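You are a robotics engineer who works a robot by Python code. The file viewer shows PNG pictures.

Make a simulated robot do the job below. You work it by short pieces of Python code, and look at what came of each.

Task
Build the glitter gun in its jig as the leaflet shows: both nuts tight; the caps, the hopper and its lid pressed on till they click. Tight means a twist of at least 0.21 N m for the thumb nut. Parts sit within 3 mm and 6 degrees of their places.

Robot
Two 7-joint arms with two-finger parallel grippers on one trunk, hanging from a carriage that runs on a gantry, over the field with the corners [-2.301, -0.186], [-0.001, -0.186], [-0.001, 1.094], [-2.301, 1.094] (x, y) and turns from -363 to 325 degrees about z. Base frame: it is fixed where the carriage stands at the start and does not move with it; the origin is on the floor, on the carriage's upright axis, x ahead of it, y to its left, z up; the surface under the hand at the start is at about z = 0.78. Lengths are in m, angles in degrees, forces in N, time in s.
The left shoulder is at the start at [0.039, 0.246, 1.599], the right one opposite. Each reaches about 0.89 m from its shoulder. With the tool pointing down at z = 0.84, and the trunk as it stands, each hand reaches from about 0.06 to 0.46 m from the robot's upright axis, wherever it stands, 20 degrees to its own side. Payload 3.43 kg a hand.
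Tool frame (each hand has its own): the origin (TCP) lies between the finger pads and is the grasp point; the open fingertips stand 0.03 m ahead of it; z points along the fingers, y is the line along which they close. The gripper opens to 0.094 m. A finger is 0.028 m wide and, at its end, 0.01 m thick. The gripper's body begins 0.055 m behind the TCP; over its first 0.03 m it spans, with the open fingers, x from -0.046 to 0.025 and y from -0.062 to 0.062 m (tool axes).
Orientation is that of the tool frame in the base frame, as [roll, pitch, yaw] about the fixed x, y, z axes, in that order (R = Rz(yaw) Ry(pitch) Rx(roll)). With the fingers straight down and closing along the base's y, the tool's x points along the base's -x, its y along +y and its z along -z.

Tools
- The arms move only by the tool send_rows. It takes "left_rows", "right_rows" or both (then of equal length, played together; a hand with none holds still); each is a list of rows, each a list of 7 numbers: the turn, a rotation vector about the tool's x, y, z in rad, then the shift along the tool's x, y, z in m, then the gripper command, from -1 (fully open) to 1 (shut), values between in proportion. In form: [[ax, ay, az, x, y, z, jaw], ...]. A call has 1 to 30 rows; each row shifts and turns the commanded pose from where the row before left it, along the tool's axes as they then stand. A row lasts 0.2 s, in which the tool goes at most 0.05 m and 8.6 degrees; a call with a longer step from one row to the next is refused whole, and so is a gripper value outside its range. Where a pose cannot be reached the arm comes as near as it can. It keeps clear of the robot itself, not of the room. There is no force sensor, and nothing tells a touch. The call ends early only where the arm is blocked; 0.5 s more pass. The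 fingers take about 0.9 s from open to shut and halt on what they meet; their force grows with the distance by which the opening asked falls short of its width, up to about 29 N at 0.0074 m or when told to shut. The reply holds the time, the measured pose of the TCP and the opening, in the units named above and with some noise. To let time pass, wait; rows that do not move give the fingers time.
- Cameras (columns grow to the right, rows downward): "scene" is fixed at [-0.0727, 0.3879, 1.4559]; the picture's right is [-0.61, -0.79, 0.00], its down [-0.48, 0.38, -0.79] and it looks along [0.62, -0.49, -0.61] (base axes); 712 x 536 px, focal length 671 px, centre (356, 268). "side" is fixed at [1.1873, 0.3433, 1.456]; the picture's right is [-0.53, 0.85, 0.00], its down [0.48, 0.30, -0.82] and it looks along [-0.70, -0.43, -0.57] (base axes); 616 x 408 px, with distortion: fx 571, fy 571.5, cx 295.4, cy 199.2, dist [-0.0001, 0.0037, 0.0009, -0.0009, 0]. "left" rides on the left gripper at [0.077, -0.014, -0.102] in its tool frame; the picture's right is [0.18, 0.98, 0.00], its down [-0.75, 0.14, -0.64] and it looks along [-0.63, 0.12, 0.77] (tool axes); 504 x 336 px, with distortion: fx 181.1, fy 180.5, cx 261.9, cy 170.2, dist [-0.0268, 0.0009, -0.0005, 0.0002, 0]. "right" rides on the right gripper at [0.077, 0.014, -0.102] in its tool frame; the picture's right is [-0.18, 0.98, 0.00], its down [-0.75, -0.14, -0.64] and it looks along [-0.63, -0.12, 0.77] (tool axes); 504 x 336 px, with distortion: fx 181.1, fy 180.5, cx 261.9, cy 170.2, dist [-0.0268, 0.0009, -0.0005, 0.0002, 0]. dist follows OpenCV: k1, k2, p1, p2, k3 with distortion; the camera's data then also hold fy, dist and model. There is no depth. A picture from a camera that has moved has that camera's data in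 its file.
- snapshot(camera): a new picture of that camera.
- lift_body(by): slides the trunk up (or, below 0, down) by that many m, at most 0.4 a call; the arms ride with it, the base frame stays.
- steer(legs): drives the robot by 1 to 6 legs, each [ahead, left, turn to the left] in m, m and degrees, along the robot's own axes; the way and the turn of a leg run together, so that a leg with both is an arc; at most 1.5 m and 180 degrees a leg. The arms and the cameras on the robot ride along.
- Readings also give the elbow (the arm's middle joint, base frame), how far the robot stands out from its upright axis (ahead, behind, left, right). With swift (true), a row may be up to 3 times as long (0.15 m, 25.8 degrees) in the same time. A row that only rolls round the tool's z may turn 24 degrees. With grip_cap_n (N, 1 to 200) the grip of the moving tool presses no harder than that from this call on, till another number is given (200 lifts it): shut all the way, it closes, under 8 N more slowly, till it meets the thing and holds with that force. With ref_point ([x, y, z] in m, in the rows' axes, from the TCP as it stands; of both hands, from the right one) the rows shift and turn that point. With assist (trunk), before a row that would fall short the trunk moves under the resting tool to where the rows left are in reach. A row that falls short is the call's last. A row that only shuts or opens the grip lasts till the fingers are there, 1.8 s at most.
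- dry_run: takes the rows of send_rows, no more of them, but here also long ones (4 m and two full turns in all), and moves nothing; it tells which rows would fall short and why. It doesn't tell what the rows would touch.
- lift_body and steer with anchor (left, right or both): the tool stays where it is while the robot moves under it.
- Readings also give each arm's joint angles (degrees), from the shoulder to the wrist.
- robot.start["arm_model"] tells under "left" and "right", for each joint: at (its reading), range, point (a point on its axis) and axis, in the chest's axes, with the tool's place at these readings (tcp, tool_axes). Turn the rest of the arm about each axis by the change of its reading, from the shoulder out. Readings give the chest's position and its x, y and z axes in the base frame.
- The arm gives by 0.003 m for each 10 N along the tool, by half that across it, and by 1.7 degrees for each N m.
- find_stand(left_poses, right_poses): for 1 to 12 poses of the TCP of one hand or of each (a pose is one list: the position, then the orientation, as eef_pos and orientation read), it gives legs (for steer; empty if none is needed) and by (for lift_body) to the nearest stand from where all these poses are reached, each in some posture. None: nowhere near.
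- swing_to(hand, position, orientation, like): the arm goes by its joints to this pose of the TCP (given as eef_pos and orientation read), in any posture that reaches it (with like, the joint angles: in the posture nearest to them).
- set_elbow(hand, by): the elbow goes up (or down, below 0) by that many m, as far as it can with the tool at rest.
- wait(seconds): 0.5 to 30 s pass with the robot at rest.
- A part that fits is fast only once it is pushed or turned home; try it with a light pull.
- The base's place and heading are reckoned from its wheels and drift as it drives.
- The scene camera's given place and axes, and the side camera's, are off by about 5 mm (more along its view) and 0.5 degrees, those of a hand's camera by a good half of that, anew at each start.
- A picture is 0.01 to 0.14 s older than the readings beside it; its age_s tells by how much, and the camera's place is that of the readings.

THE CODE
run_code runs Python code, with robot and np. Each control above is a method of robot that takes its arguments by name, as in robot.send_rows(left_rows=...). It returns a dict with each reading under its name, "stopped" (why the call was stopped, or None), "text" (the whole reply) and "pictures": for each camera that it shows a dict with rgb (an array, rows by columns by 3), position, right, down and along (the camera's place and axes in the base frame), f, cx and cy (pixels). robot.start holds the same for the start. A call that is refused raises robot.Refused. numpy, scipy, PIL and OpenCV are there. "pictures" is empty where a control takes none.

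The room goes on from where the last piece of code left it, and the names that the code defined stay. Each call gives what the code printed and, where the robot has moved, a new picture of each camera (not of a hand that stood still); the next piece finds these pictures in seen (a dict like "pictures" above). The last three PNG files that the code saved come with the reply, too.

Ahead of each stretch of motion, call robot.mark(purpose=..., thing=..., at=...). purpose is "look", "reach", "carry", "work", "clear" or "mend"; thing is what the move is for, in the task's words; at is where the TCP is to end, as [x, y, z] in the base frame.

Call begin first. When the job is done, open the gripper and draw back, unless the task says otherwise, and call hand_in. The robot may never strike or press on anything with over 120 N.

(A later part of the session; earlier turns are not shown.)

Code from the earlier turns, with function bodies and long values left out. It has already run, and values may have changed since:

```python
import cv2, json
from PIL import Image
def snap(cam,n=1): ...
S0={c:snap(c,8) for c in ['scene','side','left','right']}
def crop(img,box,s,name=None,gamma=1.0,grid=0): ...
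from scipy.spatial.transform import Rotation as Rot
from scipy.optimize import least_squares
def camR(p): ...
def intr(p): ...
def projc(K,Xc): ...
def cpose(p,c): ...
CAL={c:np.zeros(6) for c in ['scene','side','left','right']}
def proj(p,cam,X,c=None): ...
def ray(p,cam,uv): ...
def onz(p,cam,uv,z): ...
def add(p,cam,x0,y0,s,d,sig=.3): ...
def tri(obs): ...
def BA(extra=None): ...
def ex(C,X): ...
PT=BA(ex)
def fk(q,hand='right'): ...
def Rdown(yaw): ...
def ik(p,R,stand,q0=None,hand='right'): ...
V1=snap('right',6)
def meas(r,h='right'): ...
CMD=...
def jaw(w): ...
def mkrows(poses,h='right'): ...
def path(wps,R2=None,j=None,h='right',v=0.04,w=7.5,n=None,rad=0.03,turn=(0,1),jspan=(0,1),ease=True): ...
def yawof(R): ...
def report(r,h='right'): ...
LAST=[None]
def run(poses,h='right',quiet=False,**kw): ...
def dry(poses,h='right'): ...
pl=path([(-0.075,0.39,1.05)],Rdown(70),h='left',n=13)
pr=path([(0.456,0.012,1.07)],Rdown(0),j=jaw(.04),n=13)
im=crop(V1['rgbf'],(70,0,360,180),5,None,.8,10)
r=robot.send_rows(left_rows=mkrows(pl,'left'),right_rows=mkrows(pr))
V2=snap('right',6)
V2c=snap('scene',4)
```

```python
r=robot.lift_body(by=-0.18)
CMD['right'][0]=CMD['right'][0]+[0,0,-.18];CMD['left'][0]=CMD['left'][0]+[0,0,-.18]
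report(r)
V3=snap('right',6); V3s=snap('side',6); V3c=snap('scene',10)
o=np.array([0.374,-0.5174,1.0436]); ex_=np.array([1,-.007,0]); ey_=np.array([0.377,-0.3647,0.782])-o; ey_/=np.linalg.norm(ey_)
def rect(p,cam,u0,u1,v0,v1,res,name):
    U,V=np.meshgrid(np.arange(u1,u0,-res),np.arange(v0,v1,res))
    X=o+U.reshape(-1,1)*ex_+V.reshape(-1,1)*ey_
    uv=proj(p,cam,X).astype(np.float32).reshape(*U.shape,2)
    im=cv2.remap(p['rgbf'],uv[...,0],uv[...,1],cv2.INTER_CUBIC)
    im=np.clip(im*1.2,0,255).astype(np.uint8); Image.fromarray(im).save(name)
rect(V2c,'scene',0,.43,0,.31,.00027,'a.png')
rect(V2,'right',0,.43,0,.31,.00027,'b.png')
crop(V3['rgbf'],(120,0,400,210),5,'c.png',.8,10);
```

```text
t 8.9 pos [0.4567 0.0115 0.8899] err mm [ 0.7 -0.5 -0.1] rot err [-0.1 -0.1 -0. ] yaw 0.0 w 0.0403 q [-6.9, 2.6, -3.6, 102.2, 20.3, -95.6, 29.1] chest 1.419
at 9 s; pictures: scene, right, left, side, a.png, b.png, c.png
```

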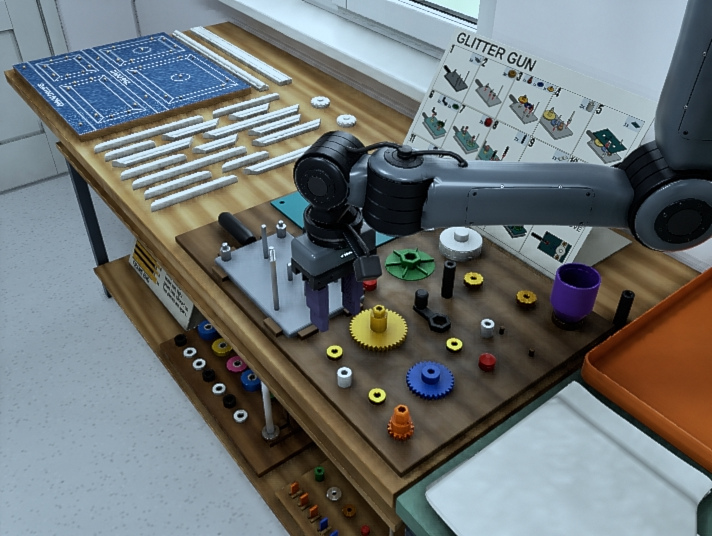

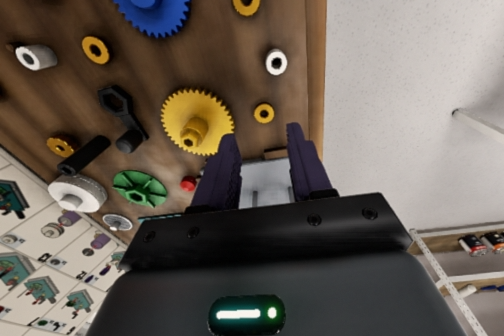

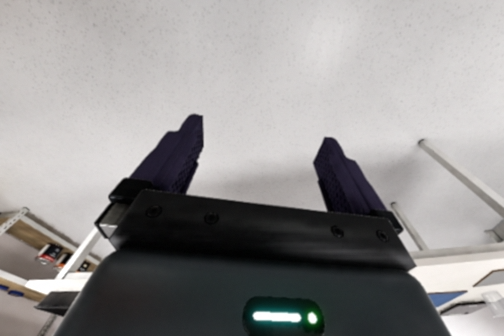

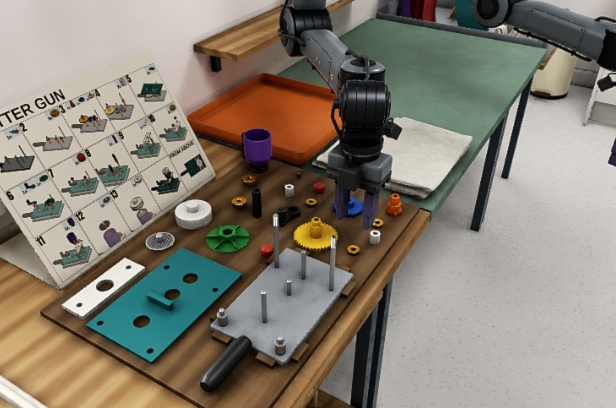

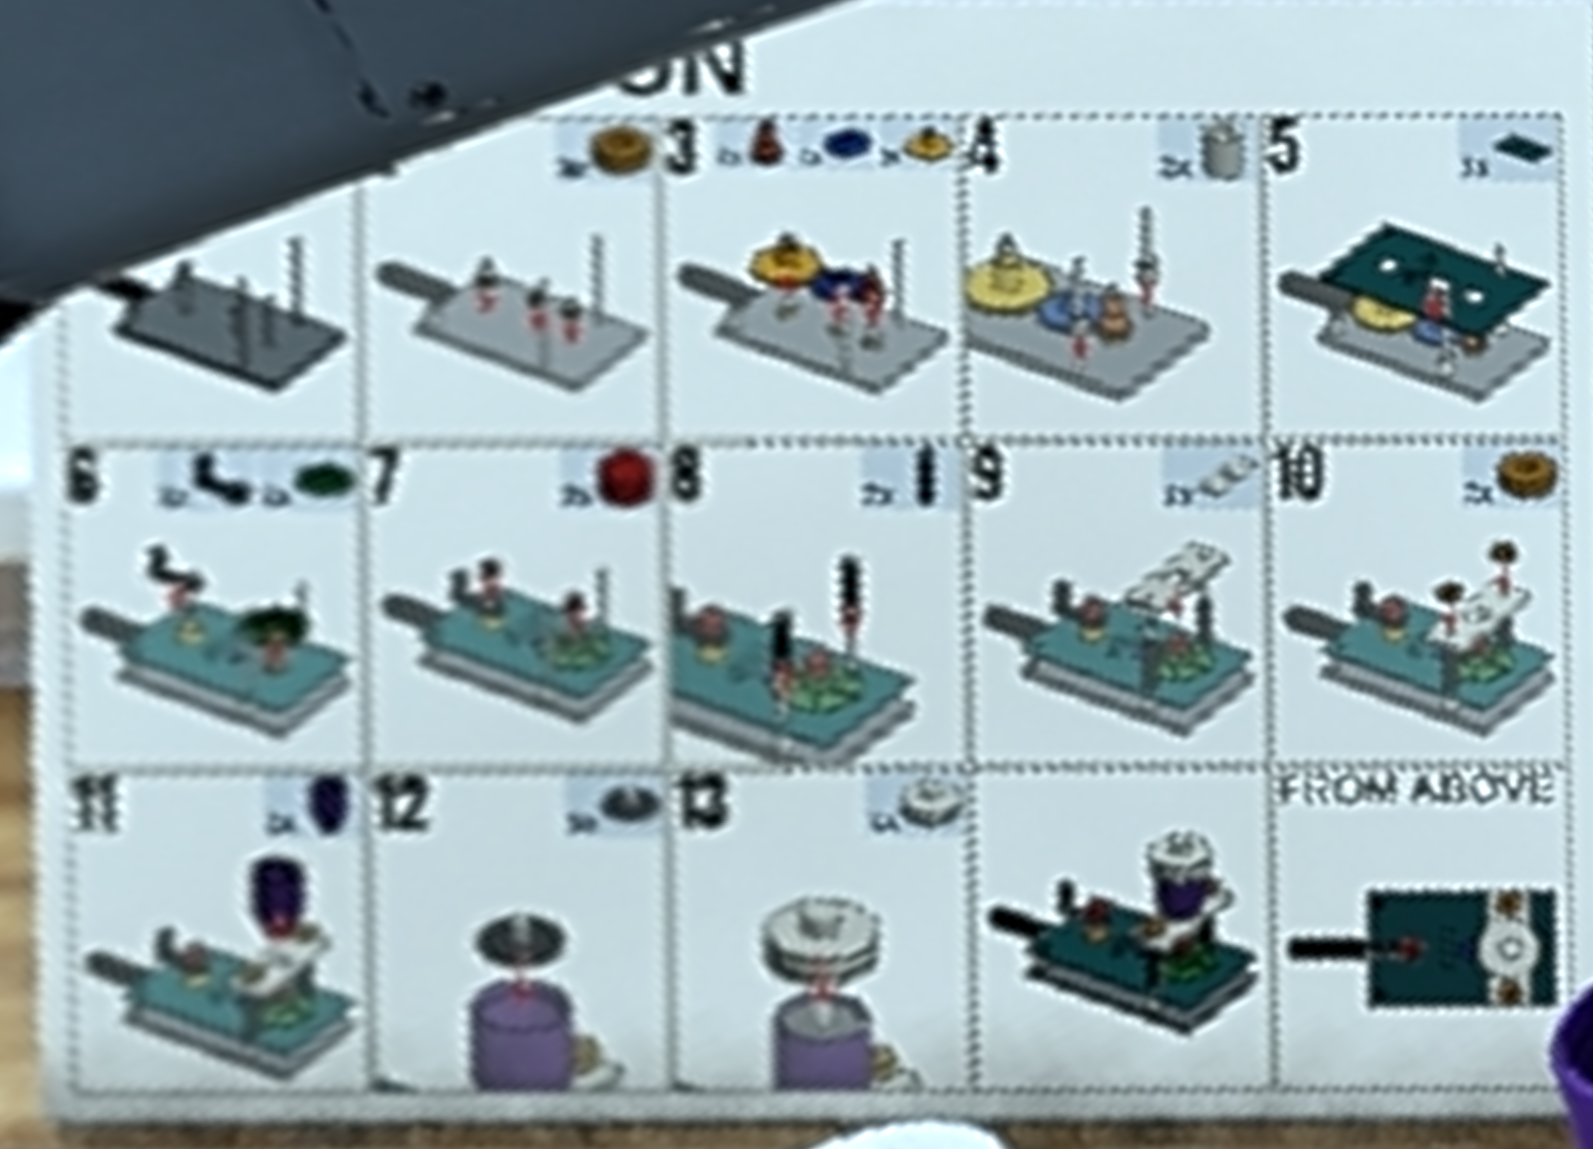

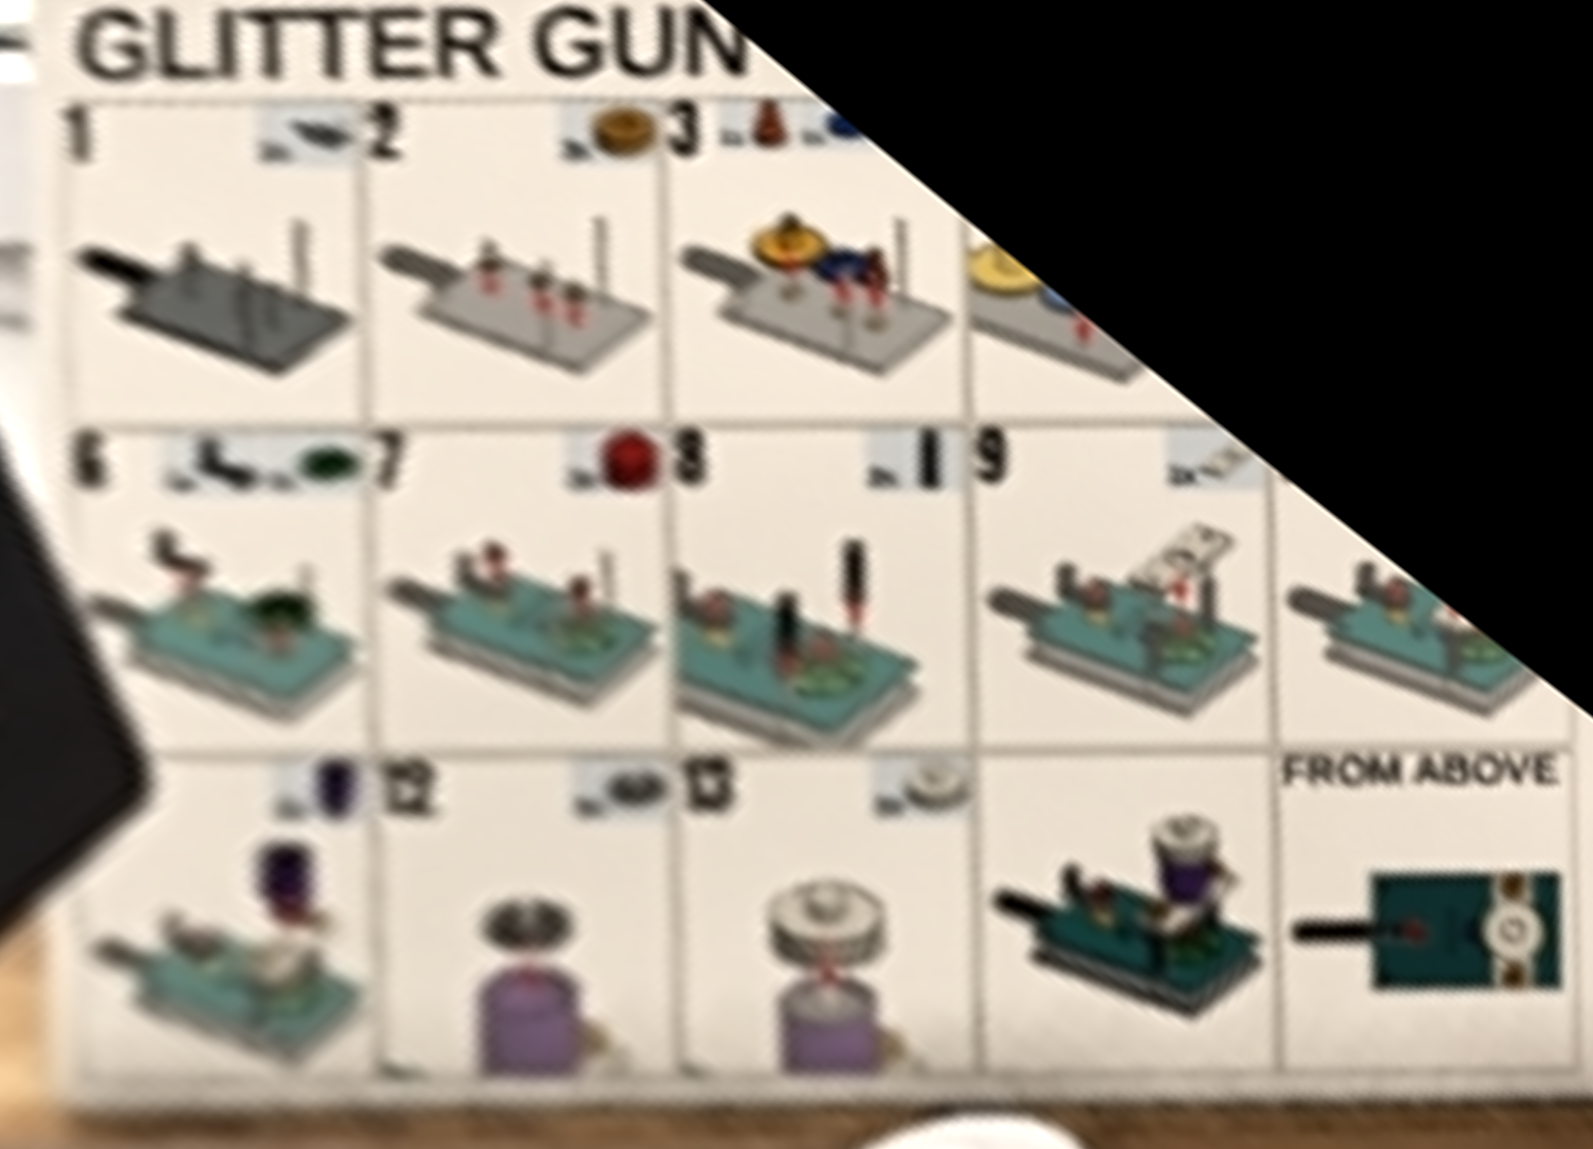

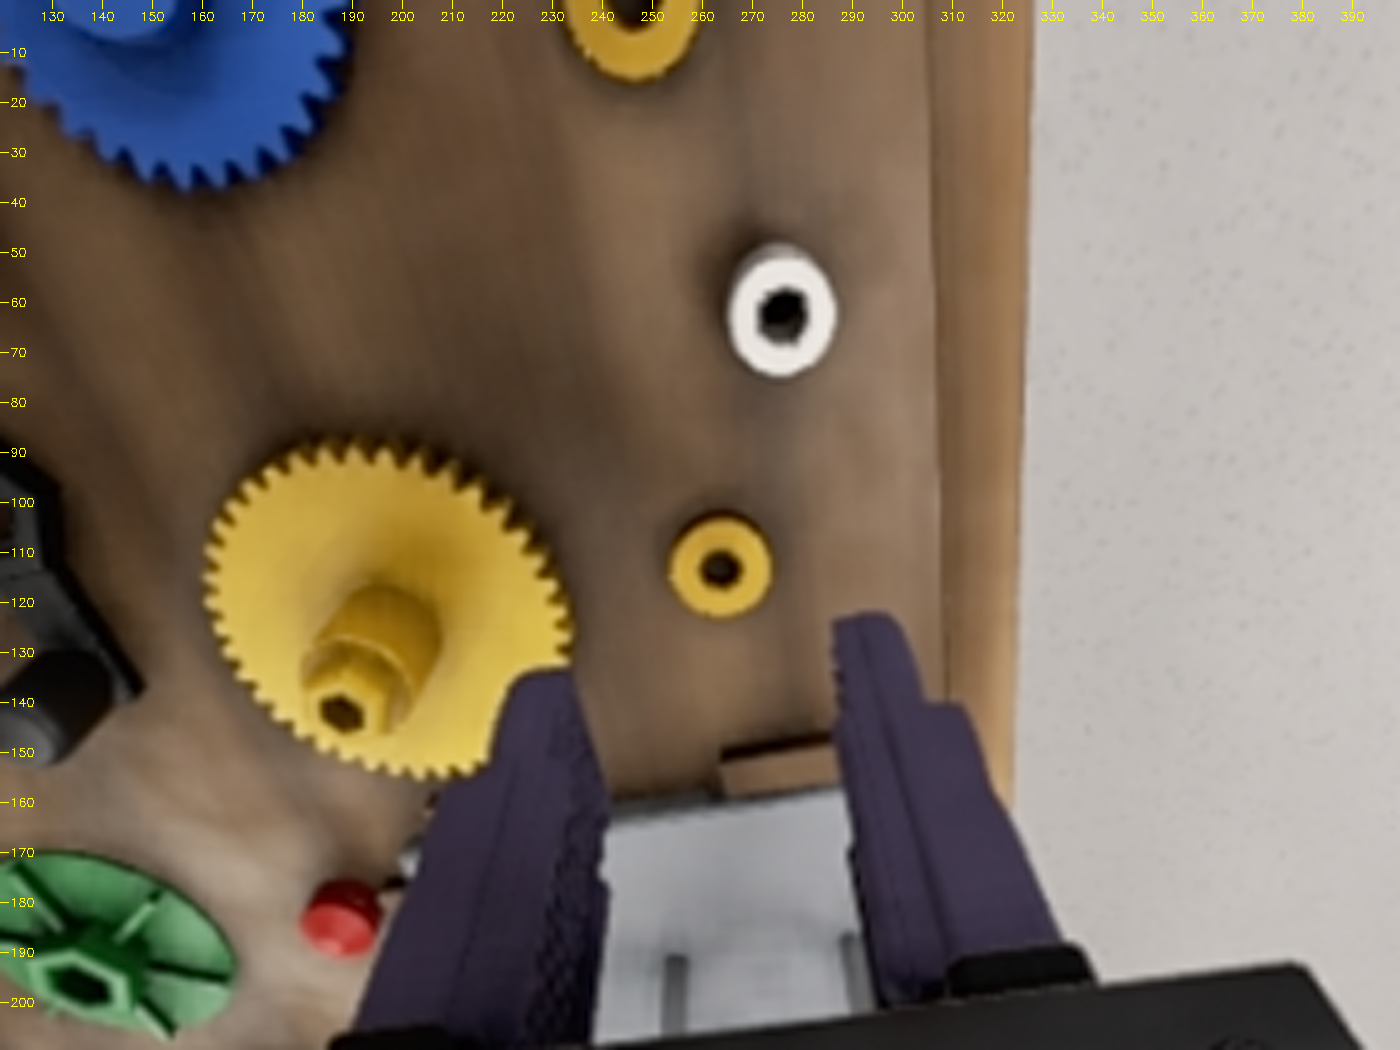

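```python
from scipy.ndimage import map_coordinates, gaussian_filter1d
def samp(p,uv):
    im=p['rgbf']; sh=uv.shape[:-1]; uv=uv.reshape(-1,2)
    if 'spl' not in p:
        from scipy.ndimage import spline_filter
        p['spl']=[spline_filter(im[...,c].astype(float),3,mode='nearest') for c in range(3)]
    return np.stack([map_coordinates(p['spl'][c],[uv[:,1],uv[:,0]],order=3,prefilter=False,mode='nearest') for c in range(3)],-1).reshape(*sh,3)
def edges(p,uv,nrm,win,wv=None):
    s=np.arange(-win,win+.01,.1); I=samp(p,uv[:,None,:]+s[None,:,None]*nrm[:,None,:])
    G=gaussian_filter1d(I,3,axis=1,order=1,mode='nearest')
    g=np.linalg.norm(G,axis=2) if wv is None else G@np.array(wv,float)
    k=g.argmax(1); ok=(k>2)&(k<len(s)-3)
    H,W=p['rgb'].shape[:2]; ok&=(uv[:,0]>2)&(uv[:,0]<W-3)&(uv[:,1]>2)&(uv[:,1]<H-3)
    return uv+s[k][:,None]*nrm, g.max(1)*10, ok
def fitcirc(p,cam,X0,r0,wv=None,arcs=None,fixr=False,wins=(2.5,1.5,1.2),gmin=8):
    X=np.array(X0,float).copy(); r=r0; a=np.radians(np.arange(0,360,5.))
    if arcs: a=np.concatenate([np.radians(np.arange(u,v,4.)) for u,v in arcs])
    d=np.c_[np.cos(a),np.sin(a),0*a]; tn=np.c_[-np.sin(a),np.cos(a),0*a]
    for win in wins:
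        uv=proj(p,cam,X+r*d); t=proj(p,cam,X+r*d+1e-5*tn)-uv; n=np.c_[t[:,1],-t[:,0]]; n/=np.linalg.norm(n,axis=1)[:,None]
        dr=proj(p,cam,X+(r+1e-5)*d)-uv; sg=(dr*n).sum(1); n*=np.sign(sg)[:,None]; sc=abs(sg)/1e-5
        e,g,ok=edges(p,uv,n,win,wv); ok&=g>gmin
        if ok.sum()<8: return None
        Q=onz(p,cam,e[ok],X[2])[:,:2]
        f=lambda x:(np.linalg.norm(Q-x[:2],axis=1)-(r0 if fixr else x[2]))*sc[ok]
        s=least_squares(f,np.r_[X[:2],r],loss='cauchy',f_scale=.2,x_scale=.001)
        X[:2]=s.x[:2]; r=r0 if fixr else s.x[2]
    inl=(abs(s.fun)<.4).sum()/len(a)
    return dict(X=X,r=r,inl=inl,uv=proj(p,cam,X)[0],e=e[ok],rms=np.median(abs(s.fun)))
def circ(X,r,n=60):
    a=np.linspace(0,2*np.pi,n+1); return np.array(X)+r*np.c_[np.cos(a),np.sin(a),0*a]
def view(p,cam,X,half=30,s=12,curves=(),pts=(),gamma=.8):
    u=proj(p,cam,X)[0]; H,W=p['rgb'].shape[:2]
    x0=int(np.clip(u[0]-half,0,W-2*half)); y0=int(np.clip(u[1]-half,0,H-2*half))
    im=crop(p['rgbf'],(x0,y0,x0+2*half,y0+2*half),s,None,gamma,10)
    for i,c in enumerate(curves):
        q=((proj(p,cam,c)-[x0,y0]+.5)*s*8).astype(np.int32); cv2.polylines(im,[q],False,[(255,0,255),(0,255,0),(0,255,255),(255,60,0)][i%4],1,cv2.LINE_AA,3)
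    for e in pts:
        q=((np.array(e)-[x0,y0]+.5)*s).astype(int); cv2.circle(im,tuple(map(int,q)),1,(255,0,0),-1)
    return im
def tile(ims,name,cols=None):
    cols=cols or len(ims); h=max(i.shape[0] for i in ims); w=max(i.shape[1] for i in ims); rows=-(-len(ims)//cols)
    o=np.zeros((h*rows,w*cols,3),np.uint8)
    for k,i in enumerate(ims): o[k//cols*h:k//cols*h+i.shape[0],k%cols*w:k%cols*w+i.shape[1]]=i
    Image.fromarray(o).save(name)
WH=(-.58,-.58,-.58); YL=(-.75,-.65,0)
FE=dict(wa1=(.0105,YL),wa2=(.0105,YL),wa3=(.0105,YL),wh1=(.009,WH),wh2=(.009,WH),H1=(.012,(0,.7,.7)),H2=(.012,(0,.7,.7)),H3=(.012,(0,.7,.7)),cA=(.0045,(0,.7,.7)),cB=(.0045,(0,.7,.7)),cC=(.0045,(0,.7,.7)),cD=(.0045,(0,.7,.7)),b1=(.0045,(.58,.58,.58)),b2=(.0135,(.58,.58,.58)),b3=(.0045,(.58,.58,.58)),nut1=(.0135,YL),nut2=(.0135,YL))
PICS=dict(sc=(V2c,'scene'),sc0=(S0['scene'],'scene'),sd=(S0['side'],'side'),r0=(S0['right'],'right'),l0=(S0['left'],'left'),V1=(V1,'right'),V2=(V2,'right'),V3=(V3,'right'))
CO={}
for pn,(p,cam) in PICS.items():
    if pn=='sc': continue
    s_=''
    for k,(r0,wv) in FE.items():
        f=fitcirc(p,cam,PT[k],r0,wv,wins=(3,2,1.2))
        if f and f['inl']>.6 and abs(f['r']-r0)<.002:
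            CO[pn,k]=f; s_+=' %s(%.1f %.1f r%.1f i%.1f)'%(k,*((f['X']-PT[k])[:2]*1e3),f['r']*1e3,f['inl'])
    print(pn,s_)
```

```text
sc0  wa1(-0.2 0.1 r11.0 i0.9) wa2(-0.5 0.2 r11.0 i0.9) wa3(-0.3 0.0 r11.0 i0.9) wh1(-0.3 -0.0 r9.3 i1.0) wh2(-0.4 0.1 r9.2 i1.0) H1(-0.5 0.5 r12.4 i1.0) H2(-0.2 0.2 r12.5 i0.8) H3(-0.5 0.6 r12.5 i1.0) cA(-0.7 0.2 r4.4 i1.0) cB(-0.3 0.3 r4.4 i1.0) cC(-0.6 0.3 r4.7 i1.0) cD(0.4 0.7 r3.4 i1.0) b1(-0.3 -0.3 r4.2 i1.0) b2(-0.2 0.2 r13.9 i1.0) b3(-0.5 0.0 r4.3 i1.0) nut1(-1.1 0.2 r14.5 i0.9) nut2(-0.9 0.4 r14.6 i0.8)
sd  wa1(0.4 0.1 r10.9 i0.9) wa2(0.3 0.6 r11.0 i0.9) wa3(0.5 -0.1 r10.9 i0.9) wh1(0.6 0.2 r9.3 i1.0) wh2(0.2 0.1 r9.2 i1.0) H1(0.4 0.5 r12.8 i1.0) H2(0.6 0.3 r12.7 i1.0) H3(0.5 0.5 r12.6 i1.0) cA(0.2 0.3 r4.7 i1.0) cB(0.2 0.5 r4.7 i1.0) cC(0.3 0.4 r4.8 i1.0) cD(0.3 0.4 r4.6 i1.0) b1(0.3 0.3 r4.5 i1.0) b2(0.4 0.6 r14.2 i1.0) b3(-0.2 0.4 r4.6 i1.0) nut1(0.1 0.5 r14.6 i1.0) nut2(2.0 1.4 r14.9 i0.6)
r0  wa1(0.7 0.9 r10.9 i1.0) wa2(0.6 0.6 r11.0 i0.9) wh1(0.8 0.3 r9.2 i1.0) wh2(0.8 0.8 r9.1 i1.0) H1(1.6 0.6 r12.2 i0.8) cC(1.1 0.4 r4.2 i1.0) b2(1.1 0.6 r13.5 i1.0) b3(0.6 0.4 r3.8 i1.0) nut1(0.5 0.5 r14.6 i1.0) nut2(0.4 0.1 r14.3 i0.9)
l0  H1(0.8 0.1 r12.6 i1.0) H2(0.8 -0.0 r12.8 i1.0) H3(0.5 0.1 r12.3 i1.0) cB(1.0 -0.2 r4.6 i1.0) cC(0.9 -0.5 r4.2 i0.9) cD(0.5 0.0 r3.9 i1.0) b1(0.5 0.4 r4.2 i1.0) b2(0.5 0.2 r13.4 i1.0) b3(0.2 -0.1 r4.1 i1.0)
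V1  wa2(1.4 0.9 r10.8 i1.0) wh2(1.1 0.6 r9.3 i1.0) H1(5.3 -1.4 r12.5 i1.0) H2(4.4 -1.7 r12.6 i1.0) H3(3.7 -1.4 r12.8 i1.0) cC(3.9 -2.2 r4.6 i1.0) cD(3.8 -0.7 r4.7 i1.0) b2(5.2 -2.8 r14.3 i1.0) b3(4.1 -2.9 r4.4 i1.0)
V2  wa1(-0.7 -3.3 r11.1 i0.9) wa2(0.4 -1.8 r10.7 i1.0) wa3(-0.1 -1.8 r10.7 i0.8) wh1(-0.9 -4.1 r9.5 i1.0) wh2(0.3 -1.8 r9.3 i1.0) cA(1.0 -3.6 r4.5 i1.0) cC(1.3 -4.6 r4.4 i1.0) b2(0.8 -4.4 r13.4 i0.8) b3(0.7 -4.9 r4.0 i1.0) nut1(-0.7 -4.7 r14.7 i1.0) nut2(-1.2 -5.0 r14.7 i0.9)
V3  wa1(2.1 -4.5 r11.2 i0.8) wa2(4.3 -0.0 r11.0 i1.0) wh2(3.6 0.2 r9.3 i1.0)
at 9 s; pictures: none, as the robot has not moved
```

```python
def pnp(p,cam,names,uvs,c0=None):
    X=np.array([PT[n] for n in names]); U=np.array(uvs)
    s=least_squares(lambda c:(proj(p,cam,X,c)-U).ravel(),CAL[cam] if c0 is None else c0,loss='soft_l1',f_scale=.2,x_scale=.003)
    J=s.jac; sd=np.sqrt(np.diag(np.linalg.inv(J.T@J)))*.15
    return s.x,np.sqrt((s.fun**2).mean()),sd
for pn in ['r0','V1','V2']:
    p,cam=PICS[pn]; nm=[k for (a,k) in CO if a==pn]
    c,e,sd=pnp(p,cam,nm,[CO[pn,k]['uv'] for k in nm])
    R,t=cpose(p,c); R0,t0=cpose(p,np.zeros(6))
    print(pn,'cam rot deg',np.degrees(c[:3]),'cam t mm',c[3:]*1e3,'rms',e,'sd',np.degrees(sd[:3]),sd[3:]*1e3,'\n   world rot',np.degrees(Rot.from_matrix(R@R0.T).as_rotvec()),'world t',(t-t0)*1e3)
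Vn=snap('right',3)
for nm,p in [('V1',V1),('V2',V2),('V3',V3),('Vn',Vn)]:
    print(nm,p['position'],p['along'],p['right'],p['age_s'])
print(abs(Vn['rgbf']-V3['rgbf']).mean())
TC=np.array([[-.1826,.9832,0],[-.7532,-.1396,-.6428],[-.6319,-.1177,.7661]]).T
tile([view(V2,'right',PT['wa2'],50,7,[circ(PT[k],FE[k][0]) for k in ['wa2','wh2']]),view(V3,'right',PT['wa2'],50,7,[circ(PT[k],FE[k][0]) for k in ['wa2','wh2']])],'a.png')
```

```text
r0 cam rot deg [ 0.1938 -0.1553 -0.2751] cam t mm [ 0.3423  2.1656 -1.8277] rms 0.08966674141801655 sd [0.1051 0.1049 0.1004] [0.8815 1.1729 0.4999] 
   world rot [-0.2554  0.2446  0.1108] world t [0.5387 0.2493 2.792 ]
V1 cam rot deg [ 0.2429  0.0537 -0.101 ] cam t mm [-0.0198 -0.5291  0.9781] rms 0.06997551047424355 sd [0.2708 0.135  0.0956] [1.2914 1.7539 1.0057] 
   world rot [-0.1584  0.1859  0.1116] world t [ 0.195   0.1101 -1.0894]
V2 cam rot deg [-0.1776  0.1635 -0.2557] cam t mm [ 0.8251 -2.0198 -0.2506] rms 0.0851798050548523 sd [0.0668 0.1221 0.1012] [1.0107 0.7021 0.5171] 
   world rot [-0.0717 -0.1662  0.3014] world t [-1.5237  1.126  -1.1109]
V1 [ 0.4629 -0.0778  1.1954] [ 0.5277  0.3664 -0.7663] [-0.5715  0.8206 -0.0012] 0.022
V2 [0.3777 0.0253 1.1713] [ 0.6319 -0.1224 -0.7653] [ 0.1867  0.9824 -0.003 ] 0.028
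V3 [0.3794 0.0267 0.9923] [ 0.6324 -0.1233 -0.7648] [ 0.1856  0.9826 -0.0051] 0.039
Vn [0.3794 0.0267 0.9923] [ 0.6324 -0.1233 -0.7648] [ 0.1856  0.9826 -0.0051] 0.039
5.262996
at 9 s; pictures: a.png
```

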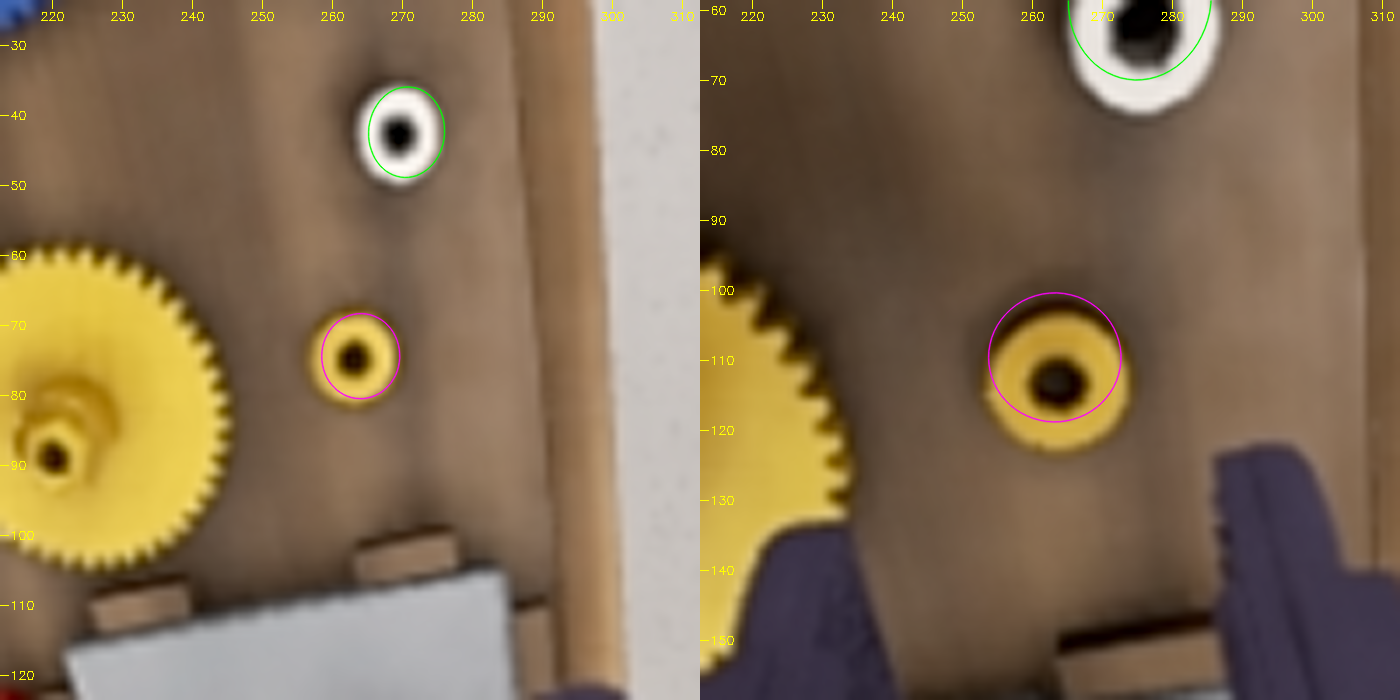

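```python
def box(c,h):
    c=np.array(c);h=np.array(h)
    idx=[(-1,-1,-1),(1,-1,-1),(1,1,-1),(-1,1,-1),(-1,-1,-1),(-1,-1,1),(1,-1,1),(1,-1,-1),(1,-1,1),(1,1,1),(1,1,-1),(1,1,1),(-1,1,1),(-1,1,-1),(-1,1,1),(-1,-1,1)]
    return c+np.array(idx)*h
def fingers(p,R,w,L=.03):
    return [box((0,s*(w/2+.005),.03-L/2),(.014,.005,L/2))@R.T+p for s in(-1,1)]
p,R=CMD['right'][:2]
F=fingers(p,R,.0403)
tile([view(V3c,'scene',p+[0,0,-.01],35,10,F),view(V3s,'side',p+[0,0,-.01],35,10,F),view(V3c,'scene',p+[0,0,-.01],35,10),view(V3s,'side',p+[0,0,-.01],35,10)],'a.png',2)
tile([view(V3,'right',p+[0,0,-.015],55,12,F)],'b.png')
print(seen['right']['position'],seen['right']['right'],seen['right']['along'])
```

```text
[0.3794 0.0267 0.9923] [ 0.1856  0.9826 -0.0051] [ 0.6324 -0.1233 -0.7648]
at 9 s; pictures: a.png, b.png
```

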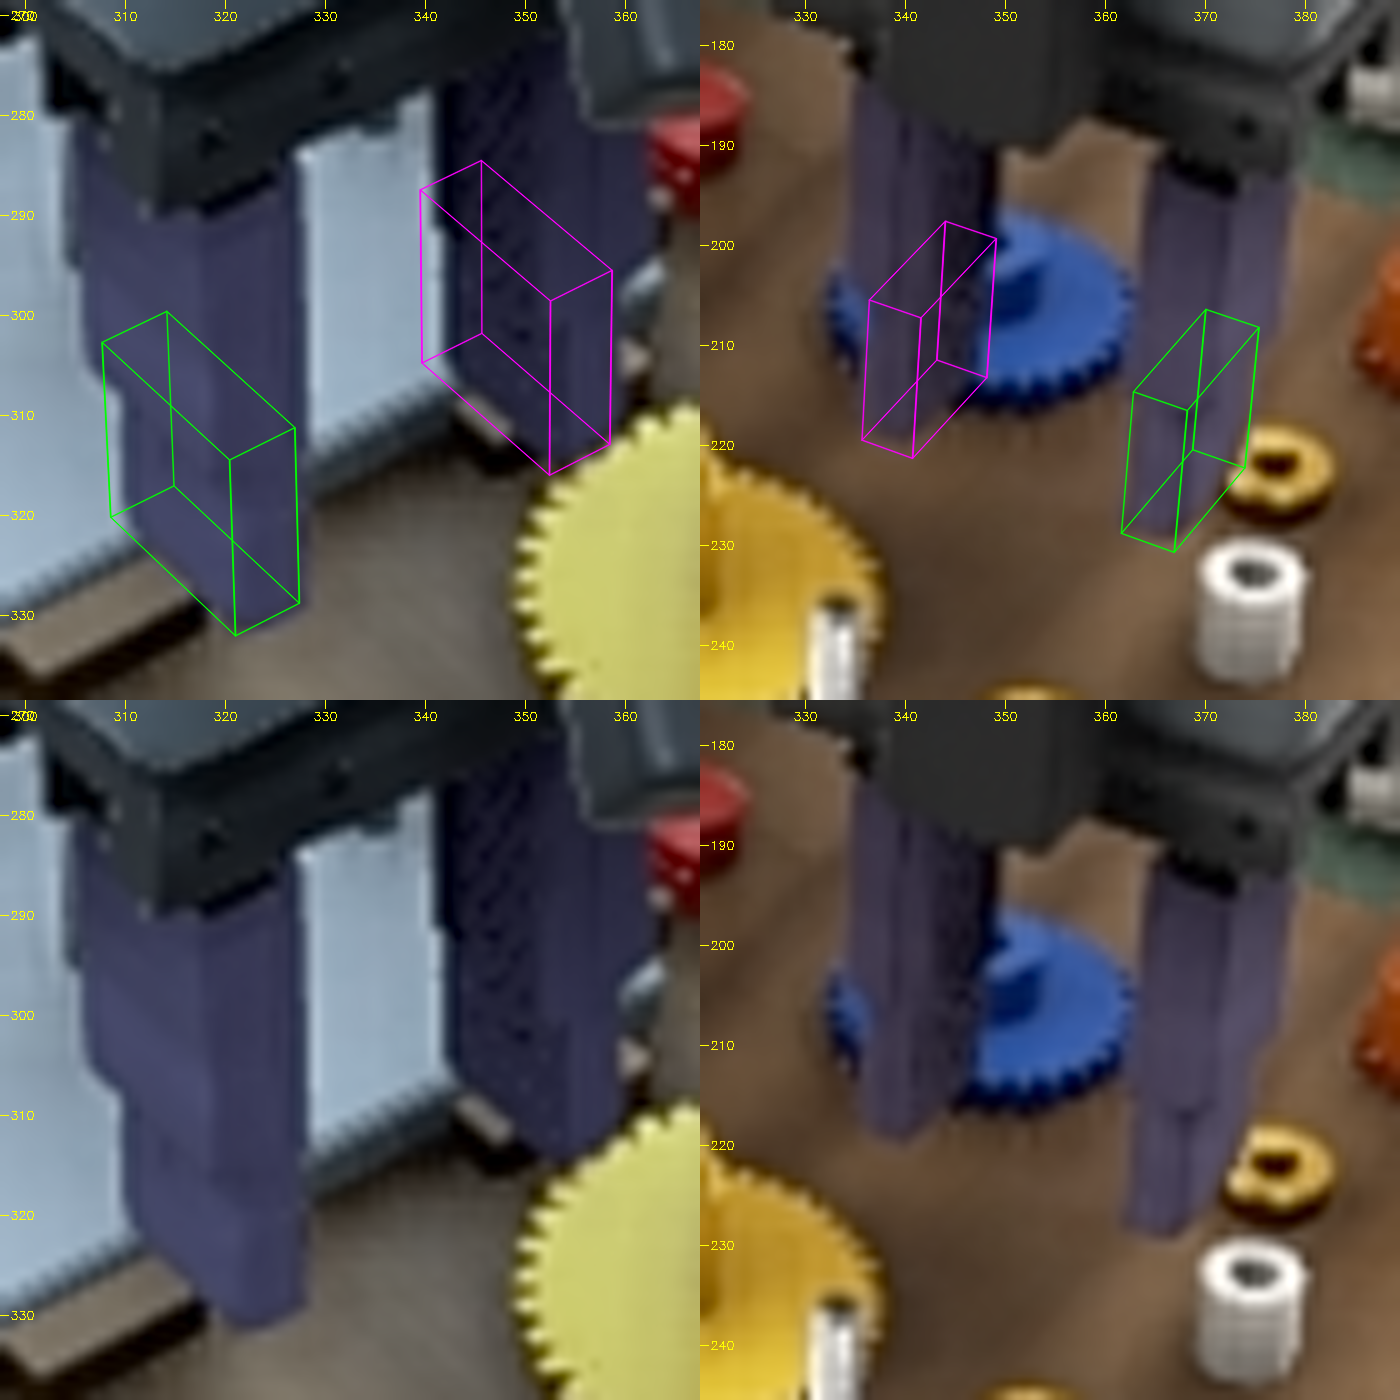

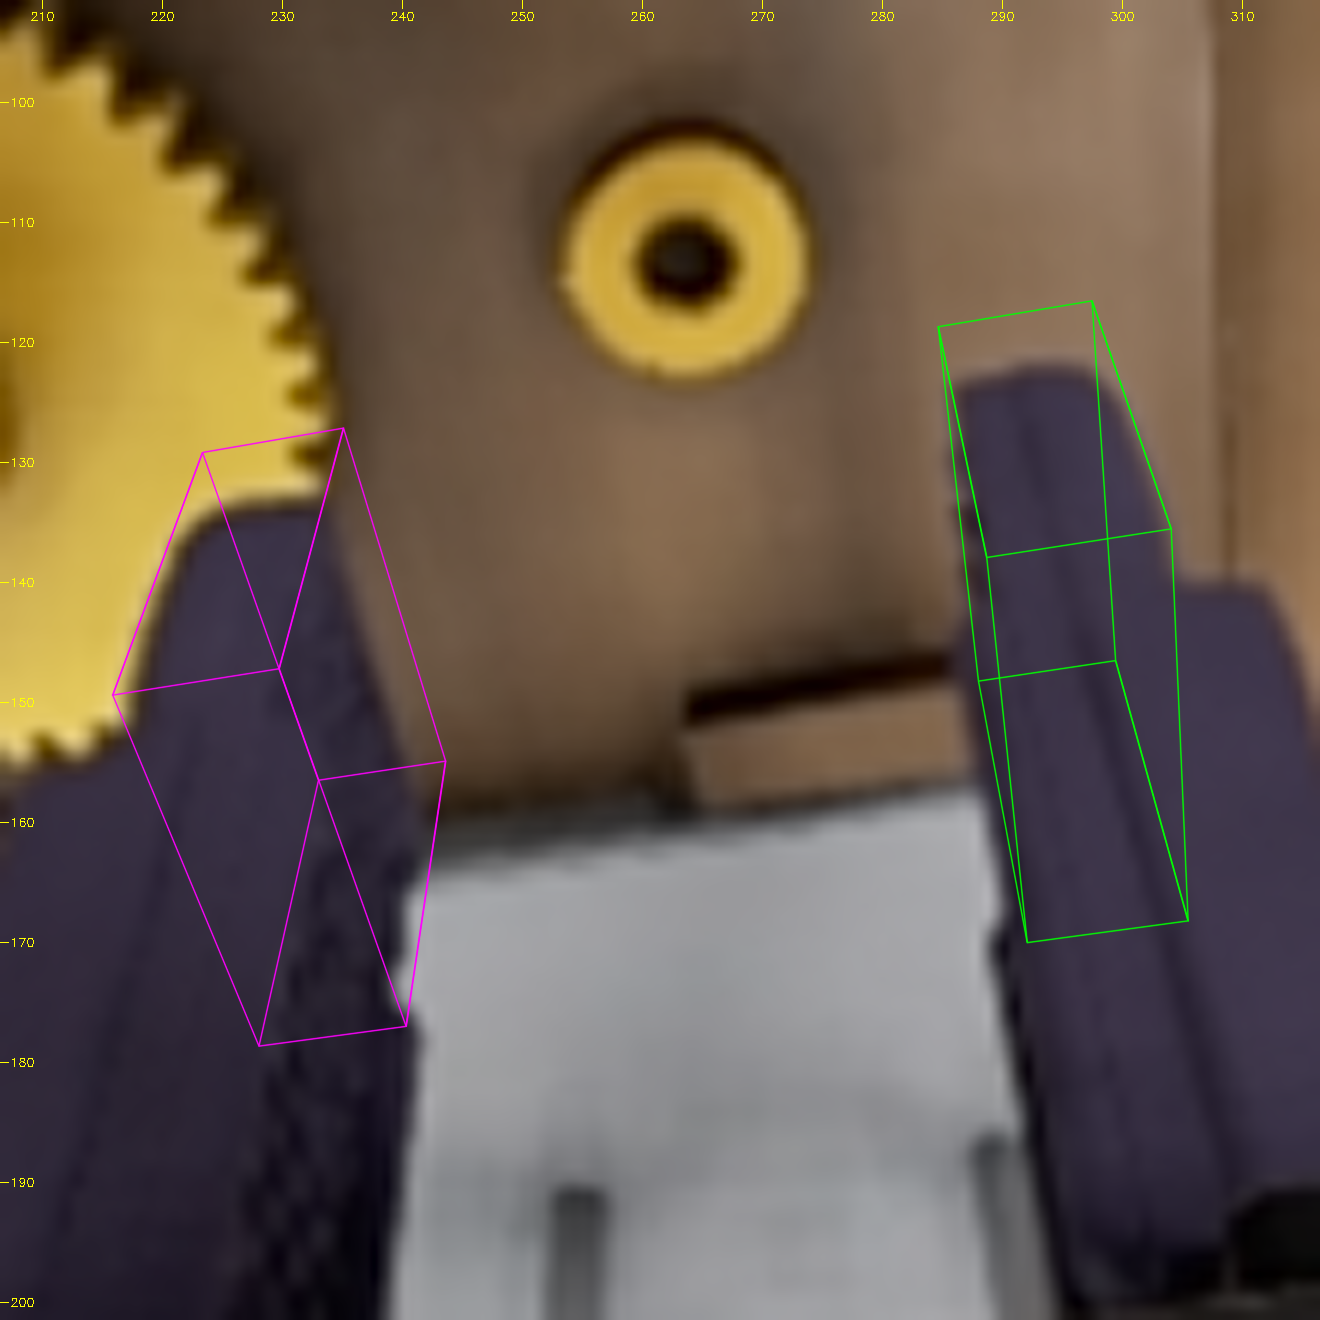

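```python
def cp(x0,y0,s,X,Y): return (x0+X/s-.5,y0+Y/s-.5)
print(tri([(S0['scene'],'scene',cp(200,160,6,975,30)),(S0['side'],'side',cp(40,200,4,5,452)),(S0['left'],'left',cp(20,0,6,428,862))]))
print(tri([(S0['scene'],'scene',(401,473.5)),(S0['side'],'side',cp(140,110,5,1400,488))]))
ims=[]
for k,r0 in [('wa2',.011),('wh2',.009),('blk1',.008),('red2',.011),('nut1',.014)]:
    for p,cam in [(S0['scene'],'scene'),(S0['side'],'side')]:
        X=PT[k].copy(); B=X.copy(); B[2]=.792
        ims.append(view(p,cam,(X+B)/2,12 if k!='blk1' else 24,16 if k!='blk1' else 8,[circ(X,r0),circ(B,r0)],gamma=.6))
tile(ims,'a.png',4)
```

```text
[ 0.8494 -0.3453  0.7886]
[0.257  0.0625 0.7877]
at 9 s; pictures: a.png
```

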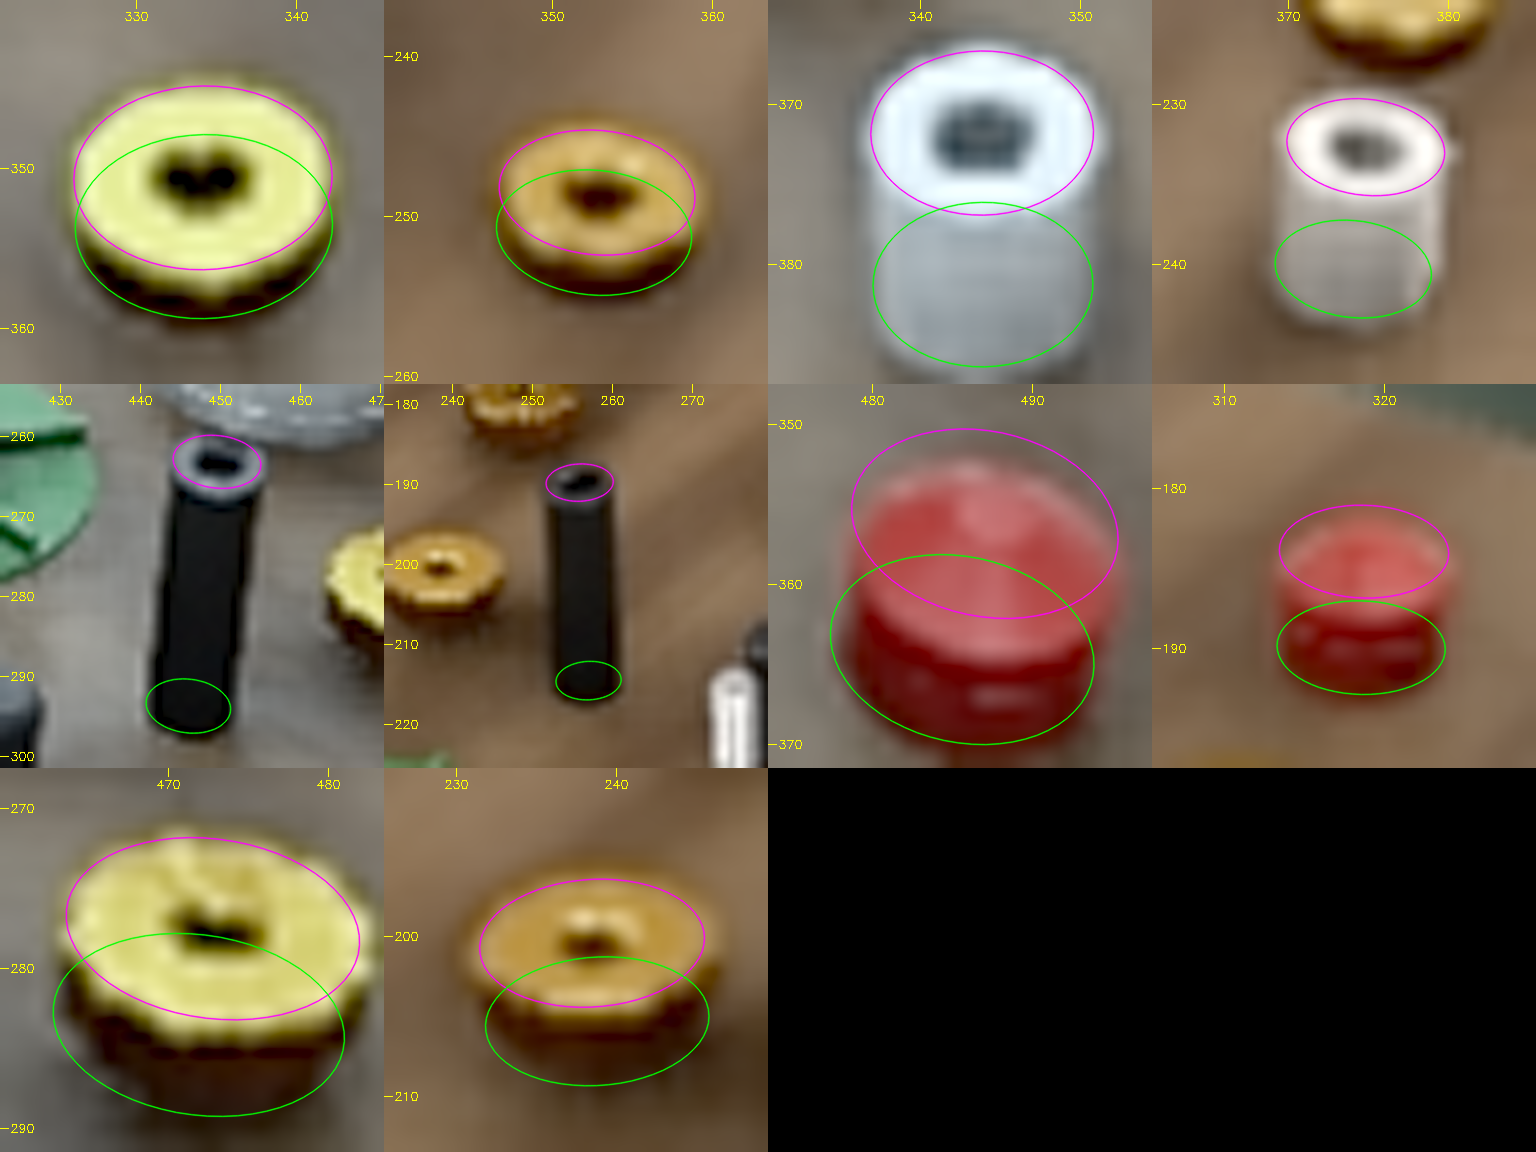

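```python
LOG={}
def shots(nm,n=4,fixed=True):
    d={'right':snap('right',n)}
    if fixed: d['scene']=snap('scene',n); d['side']=snap('side',n)
    d['cmd']=[np.array(CMD['right'][0]),np.array(CMD['right'][1]),CMD['right'][2]]
    d['r']={k:v for k,v in LAST[0].items() if k!='pictures'} if LAST[0] else None
    LOG[nm]=d; return d
def grip(j,**kw):
    p,R,_=CMD['right']; return run([(p,R,j)],**kw)
robot.mark(purpose='reach',thing='first washer',at=[0.4575,0.013,0.8228])
r=run(path([(0.4575,0.013,0.8228)],j=jaw(.034),v=.025))
print(r['pictures']['right']['position']-r['right_eef_pos'],r['pictures']['right']['right'],r['pictures']['right']['along'])
d=shots('wa2_pre')
print(d['right']['position']-r['right_eef_pos'],d['right']['right'],d['right']['along'])
f=fitcirc(d['right'],'right',PT['wa2']+[.003,0,0],.011,YL,wins=(4,2,1.2)); print(f['X'],f['r'],f['inl'])
p,R=CMD['right'][:2];F=fingers(p,R,.034)
tile([view(d['scene'],'scene',p+[0,0,-.02],30,10,F),view(d['side'],'side',p+[0,0,-.02],30,10,F),view(d['right'],'right',p+[0,0,-.02],50,6,F)],'a.png')
```

```text
t 10.7 pos [0.457  0.0134 0.8227] err mm [-0.5  0.4 -0.1] rot err [-0.  -0.2  0. ] yaw 0.0 w 0.0338 q [-5.6, -1.9, 0.6, 90.1, 18.5, -84.0, 26.3] chest 1.4189 
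Traceback (most recent call last):
  File "code15", line 13, in <module>
    print(r['pictures']['right']['position']-r['right_eef_pos'],r['pictures']['right']['right'],r['pictures']['right']['along'])
          ~~~~~~~~~~~~~^^^^^^^^^
KeyError: 'right'
at 11 s; pictures: scene, right, side
```

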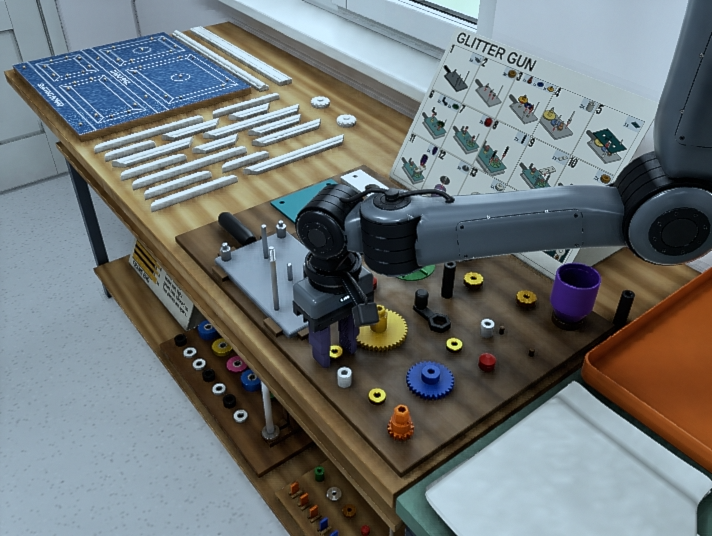

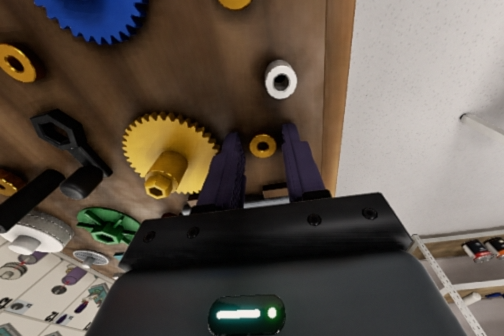

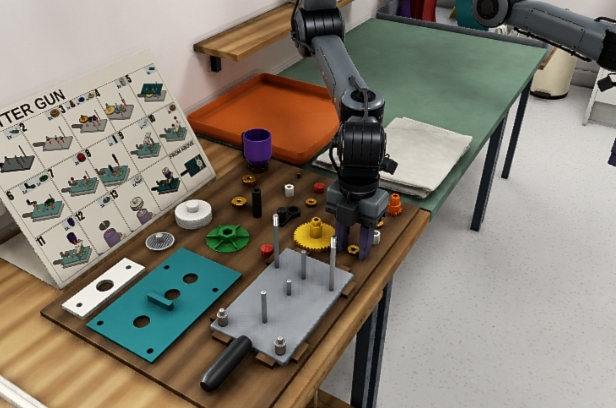

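```python
d=shots('wa2_pre')
print(d['right']['position']-r['right_eef_pos'],d['right']['right'],d['right']['along'])
f=fitcirc(d['right'],'right',PT['wa2']+[.003,0,0],.011,YL,wins=(4,2,1.2)); print(f['X'],f['r'],f['inl'])
p,R=CMD['right'][:2];F=fingers(p,R,.034)
tile([view(d['scene'],'scene',p+[0,0,-.02],25,12,F),view(d['side'],'side',p+[0,0,-.02],25,12,F),view(d['right'],'right',p+[0,0,-.02],50,6,F)],'a.png')
```

```text
[-0.0759  0.0146  0.1011] [0.1833 0.983  0.0008] [ 0.6323 -0.1173 -0.7658]
[0.4616 0.0134 0.7979] 0.011126812119915423 0.9166666666666666
at 11 s; pictures: a.png
```

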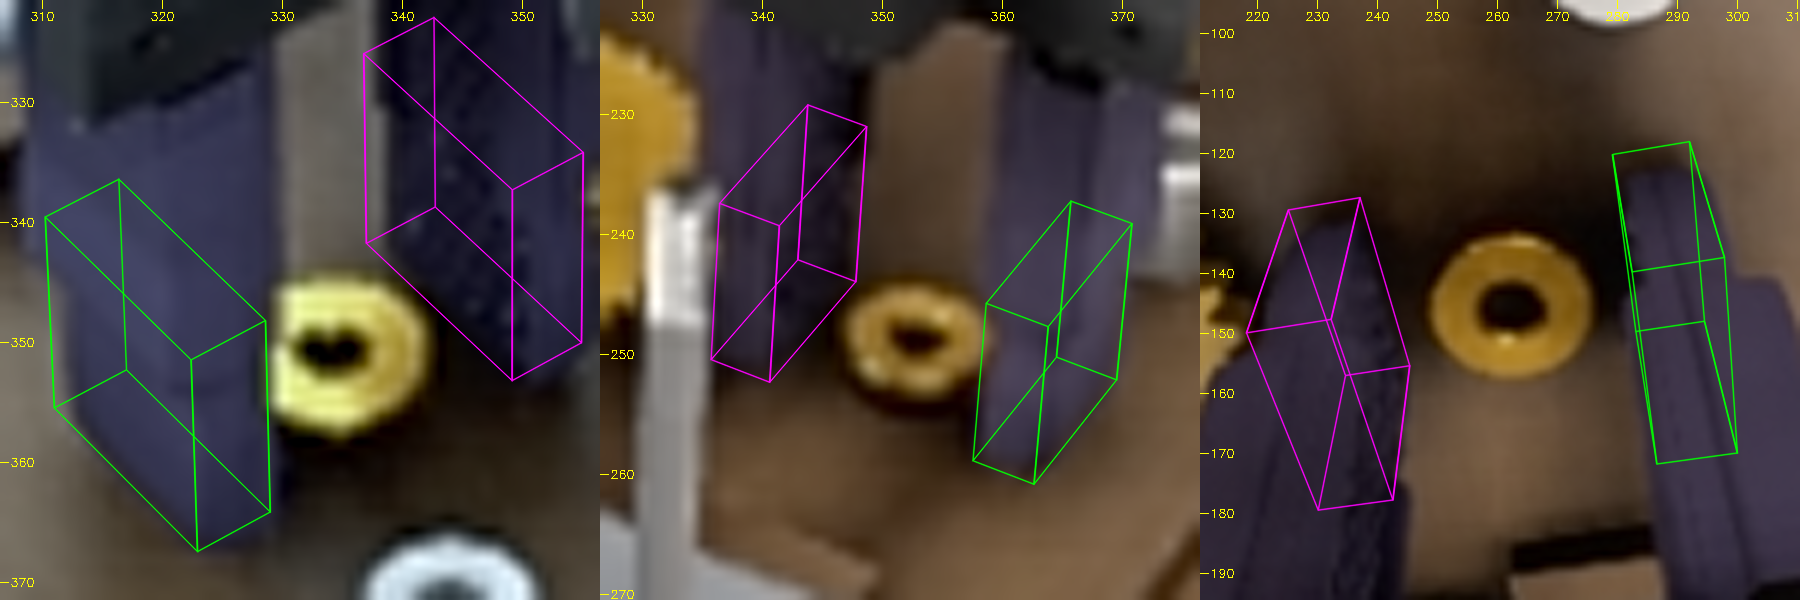

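```python
grip(1.,grip_cap_n=20)
d=shots('wa2_grip')
robot.mark(purpose='carry',thing='first washer',at=[0.689,-0.0225,0.8355])
run(path([(0.4575,0.013,0.96),(0.689,-0.0225,0.96),(0.689,-0.0225,0.903)],rad=.04))
d=shots('wa2_over')
def pin(X,z0,z1,r=.004):
    return [circ([X[0],X[1],z1],r),circ([X[0],X[1],z0],r)]
p,R=CMD['right'][:2]
C=[circ(p+[0,0,-.025],.011)]+pin(PT['P1'],.8025,.863)
tile([view(d['scene'],'scene',p+[0,0,-.05],35,10,C),view(d['side'],'side',p+[0,0,-.05],35,10,C),view(d['right'],'right',p+[0,0,-.04],35,10,C),view(LOG['wa2_grip']['right'],'right',PT['wa2'],35,10)],'a.png',2)
```

```text
t 11.7 pos [0.4567 0.0131 0.8228] err mm [-0.8  0.1  0. ] rot err [-0.  -0.2  0. ] yaw 0.0 w 0.0206 q [-5.7, -1.9, 0.6, 90.3, 18.5, -84.0, 26.2] chest 1.4189 
t 14.9 pos [ 0.6891 -0.0217  0.9025] err mm [ 0.1  0.8 -0.5] rot err [ 0.1  0.1 -0. ] yaw -0.0 w 0.0205 q [23.3, 8.6, 19.4, 65.2, 13.2, -90.0, 11.1] chest 1.4189
at 15 s; pictures: scene, right, side, a.png
```

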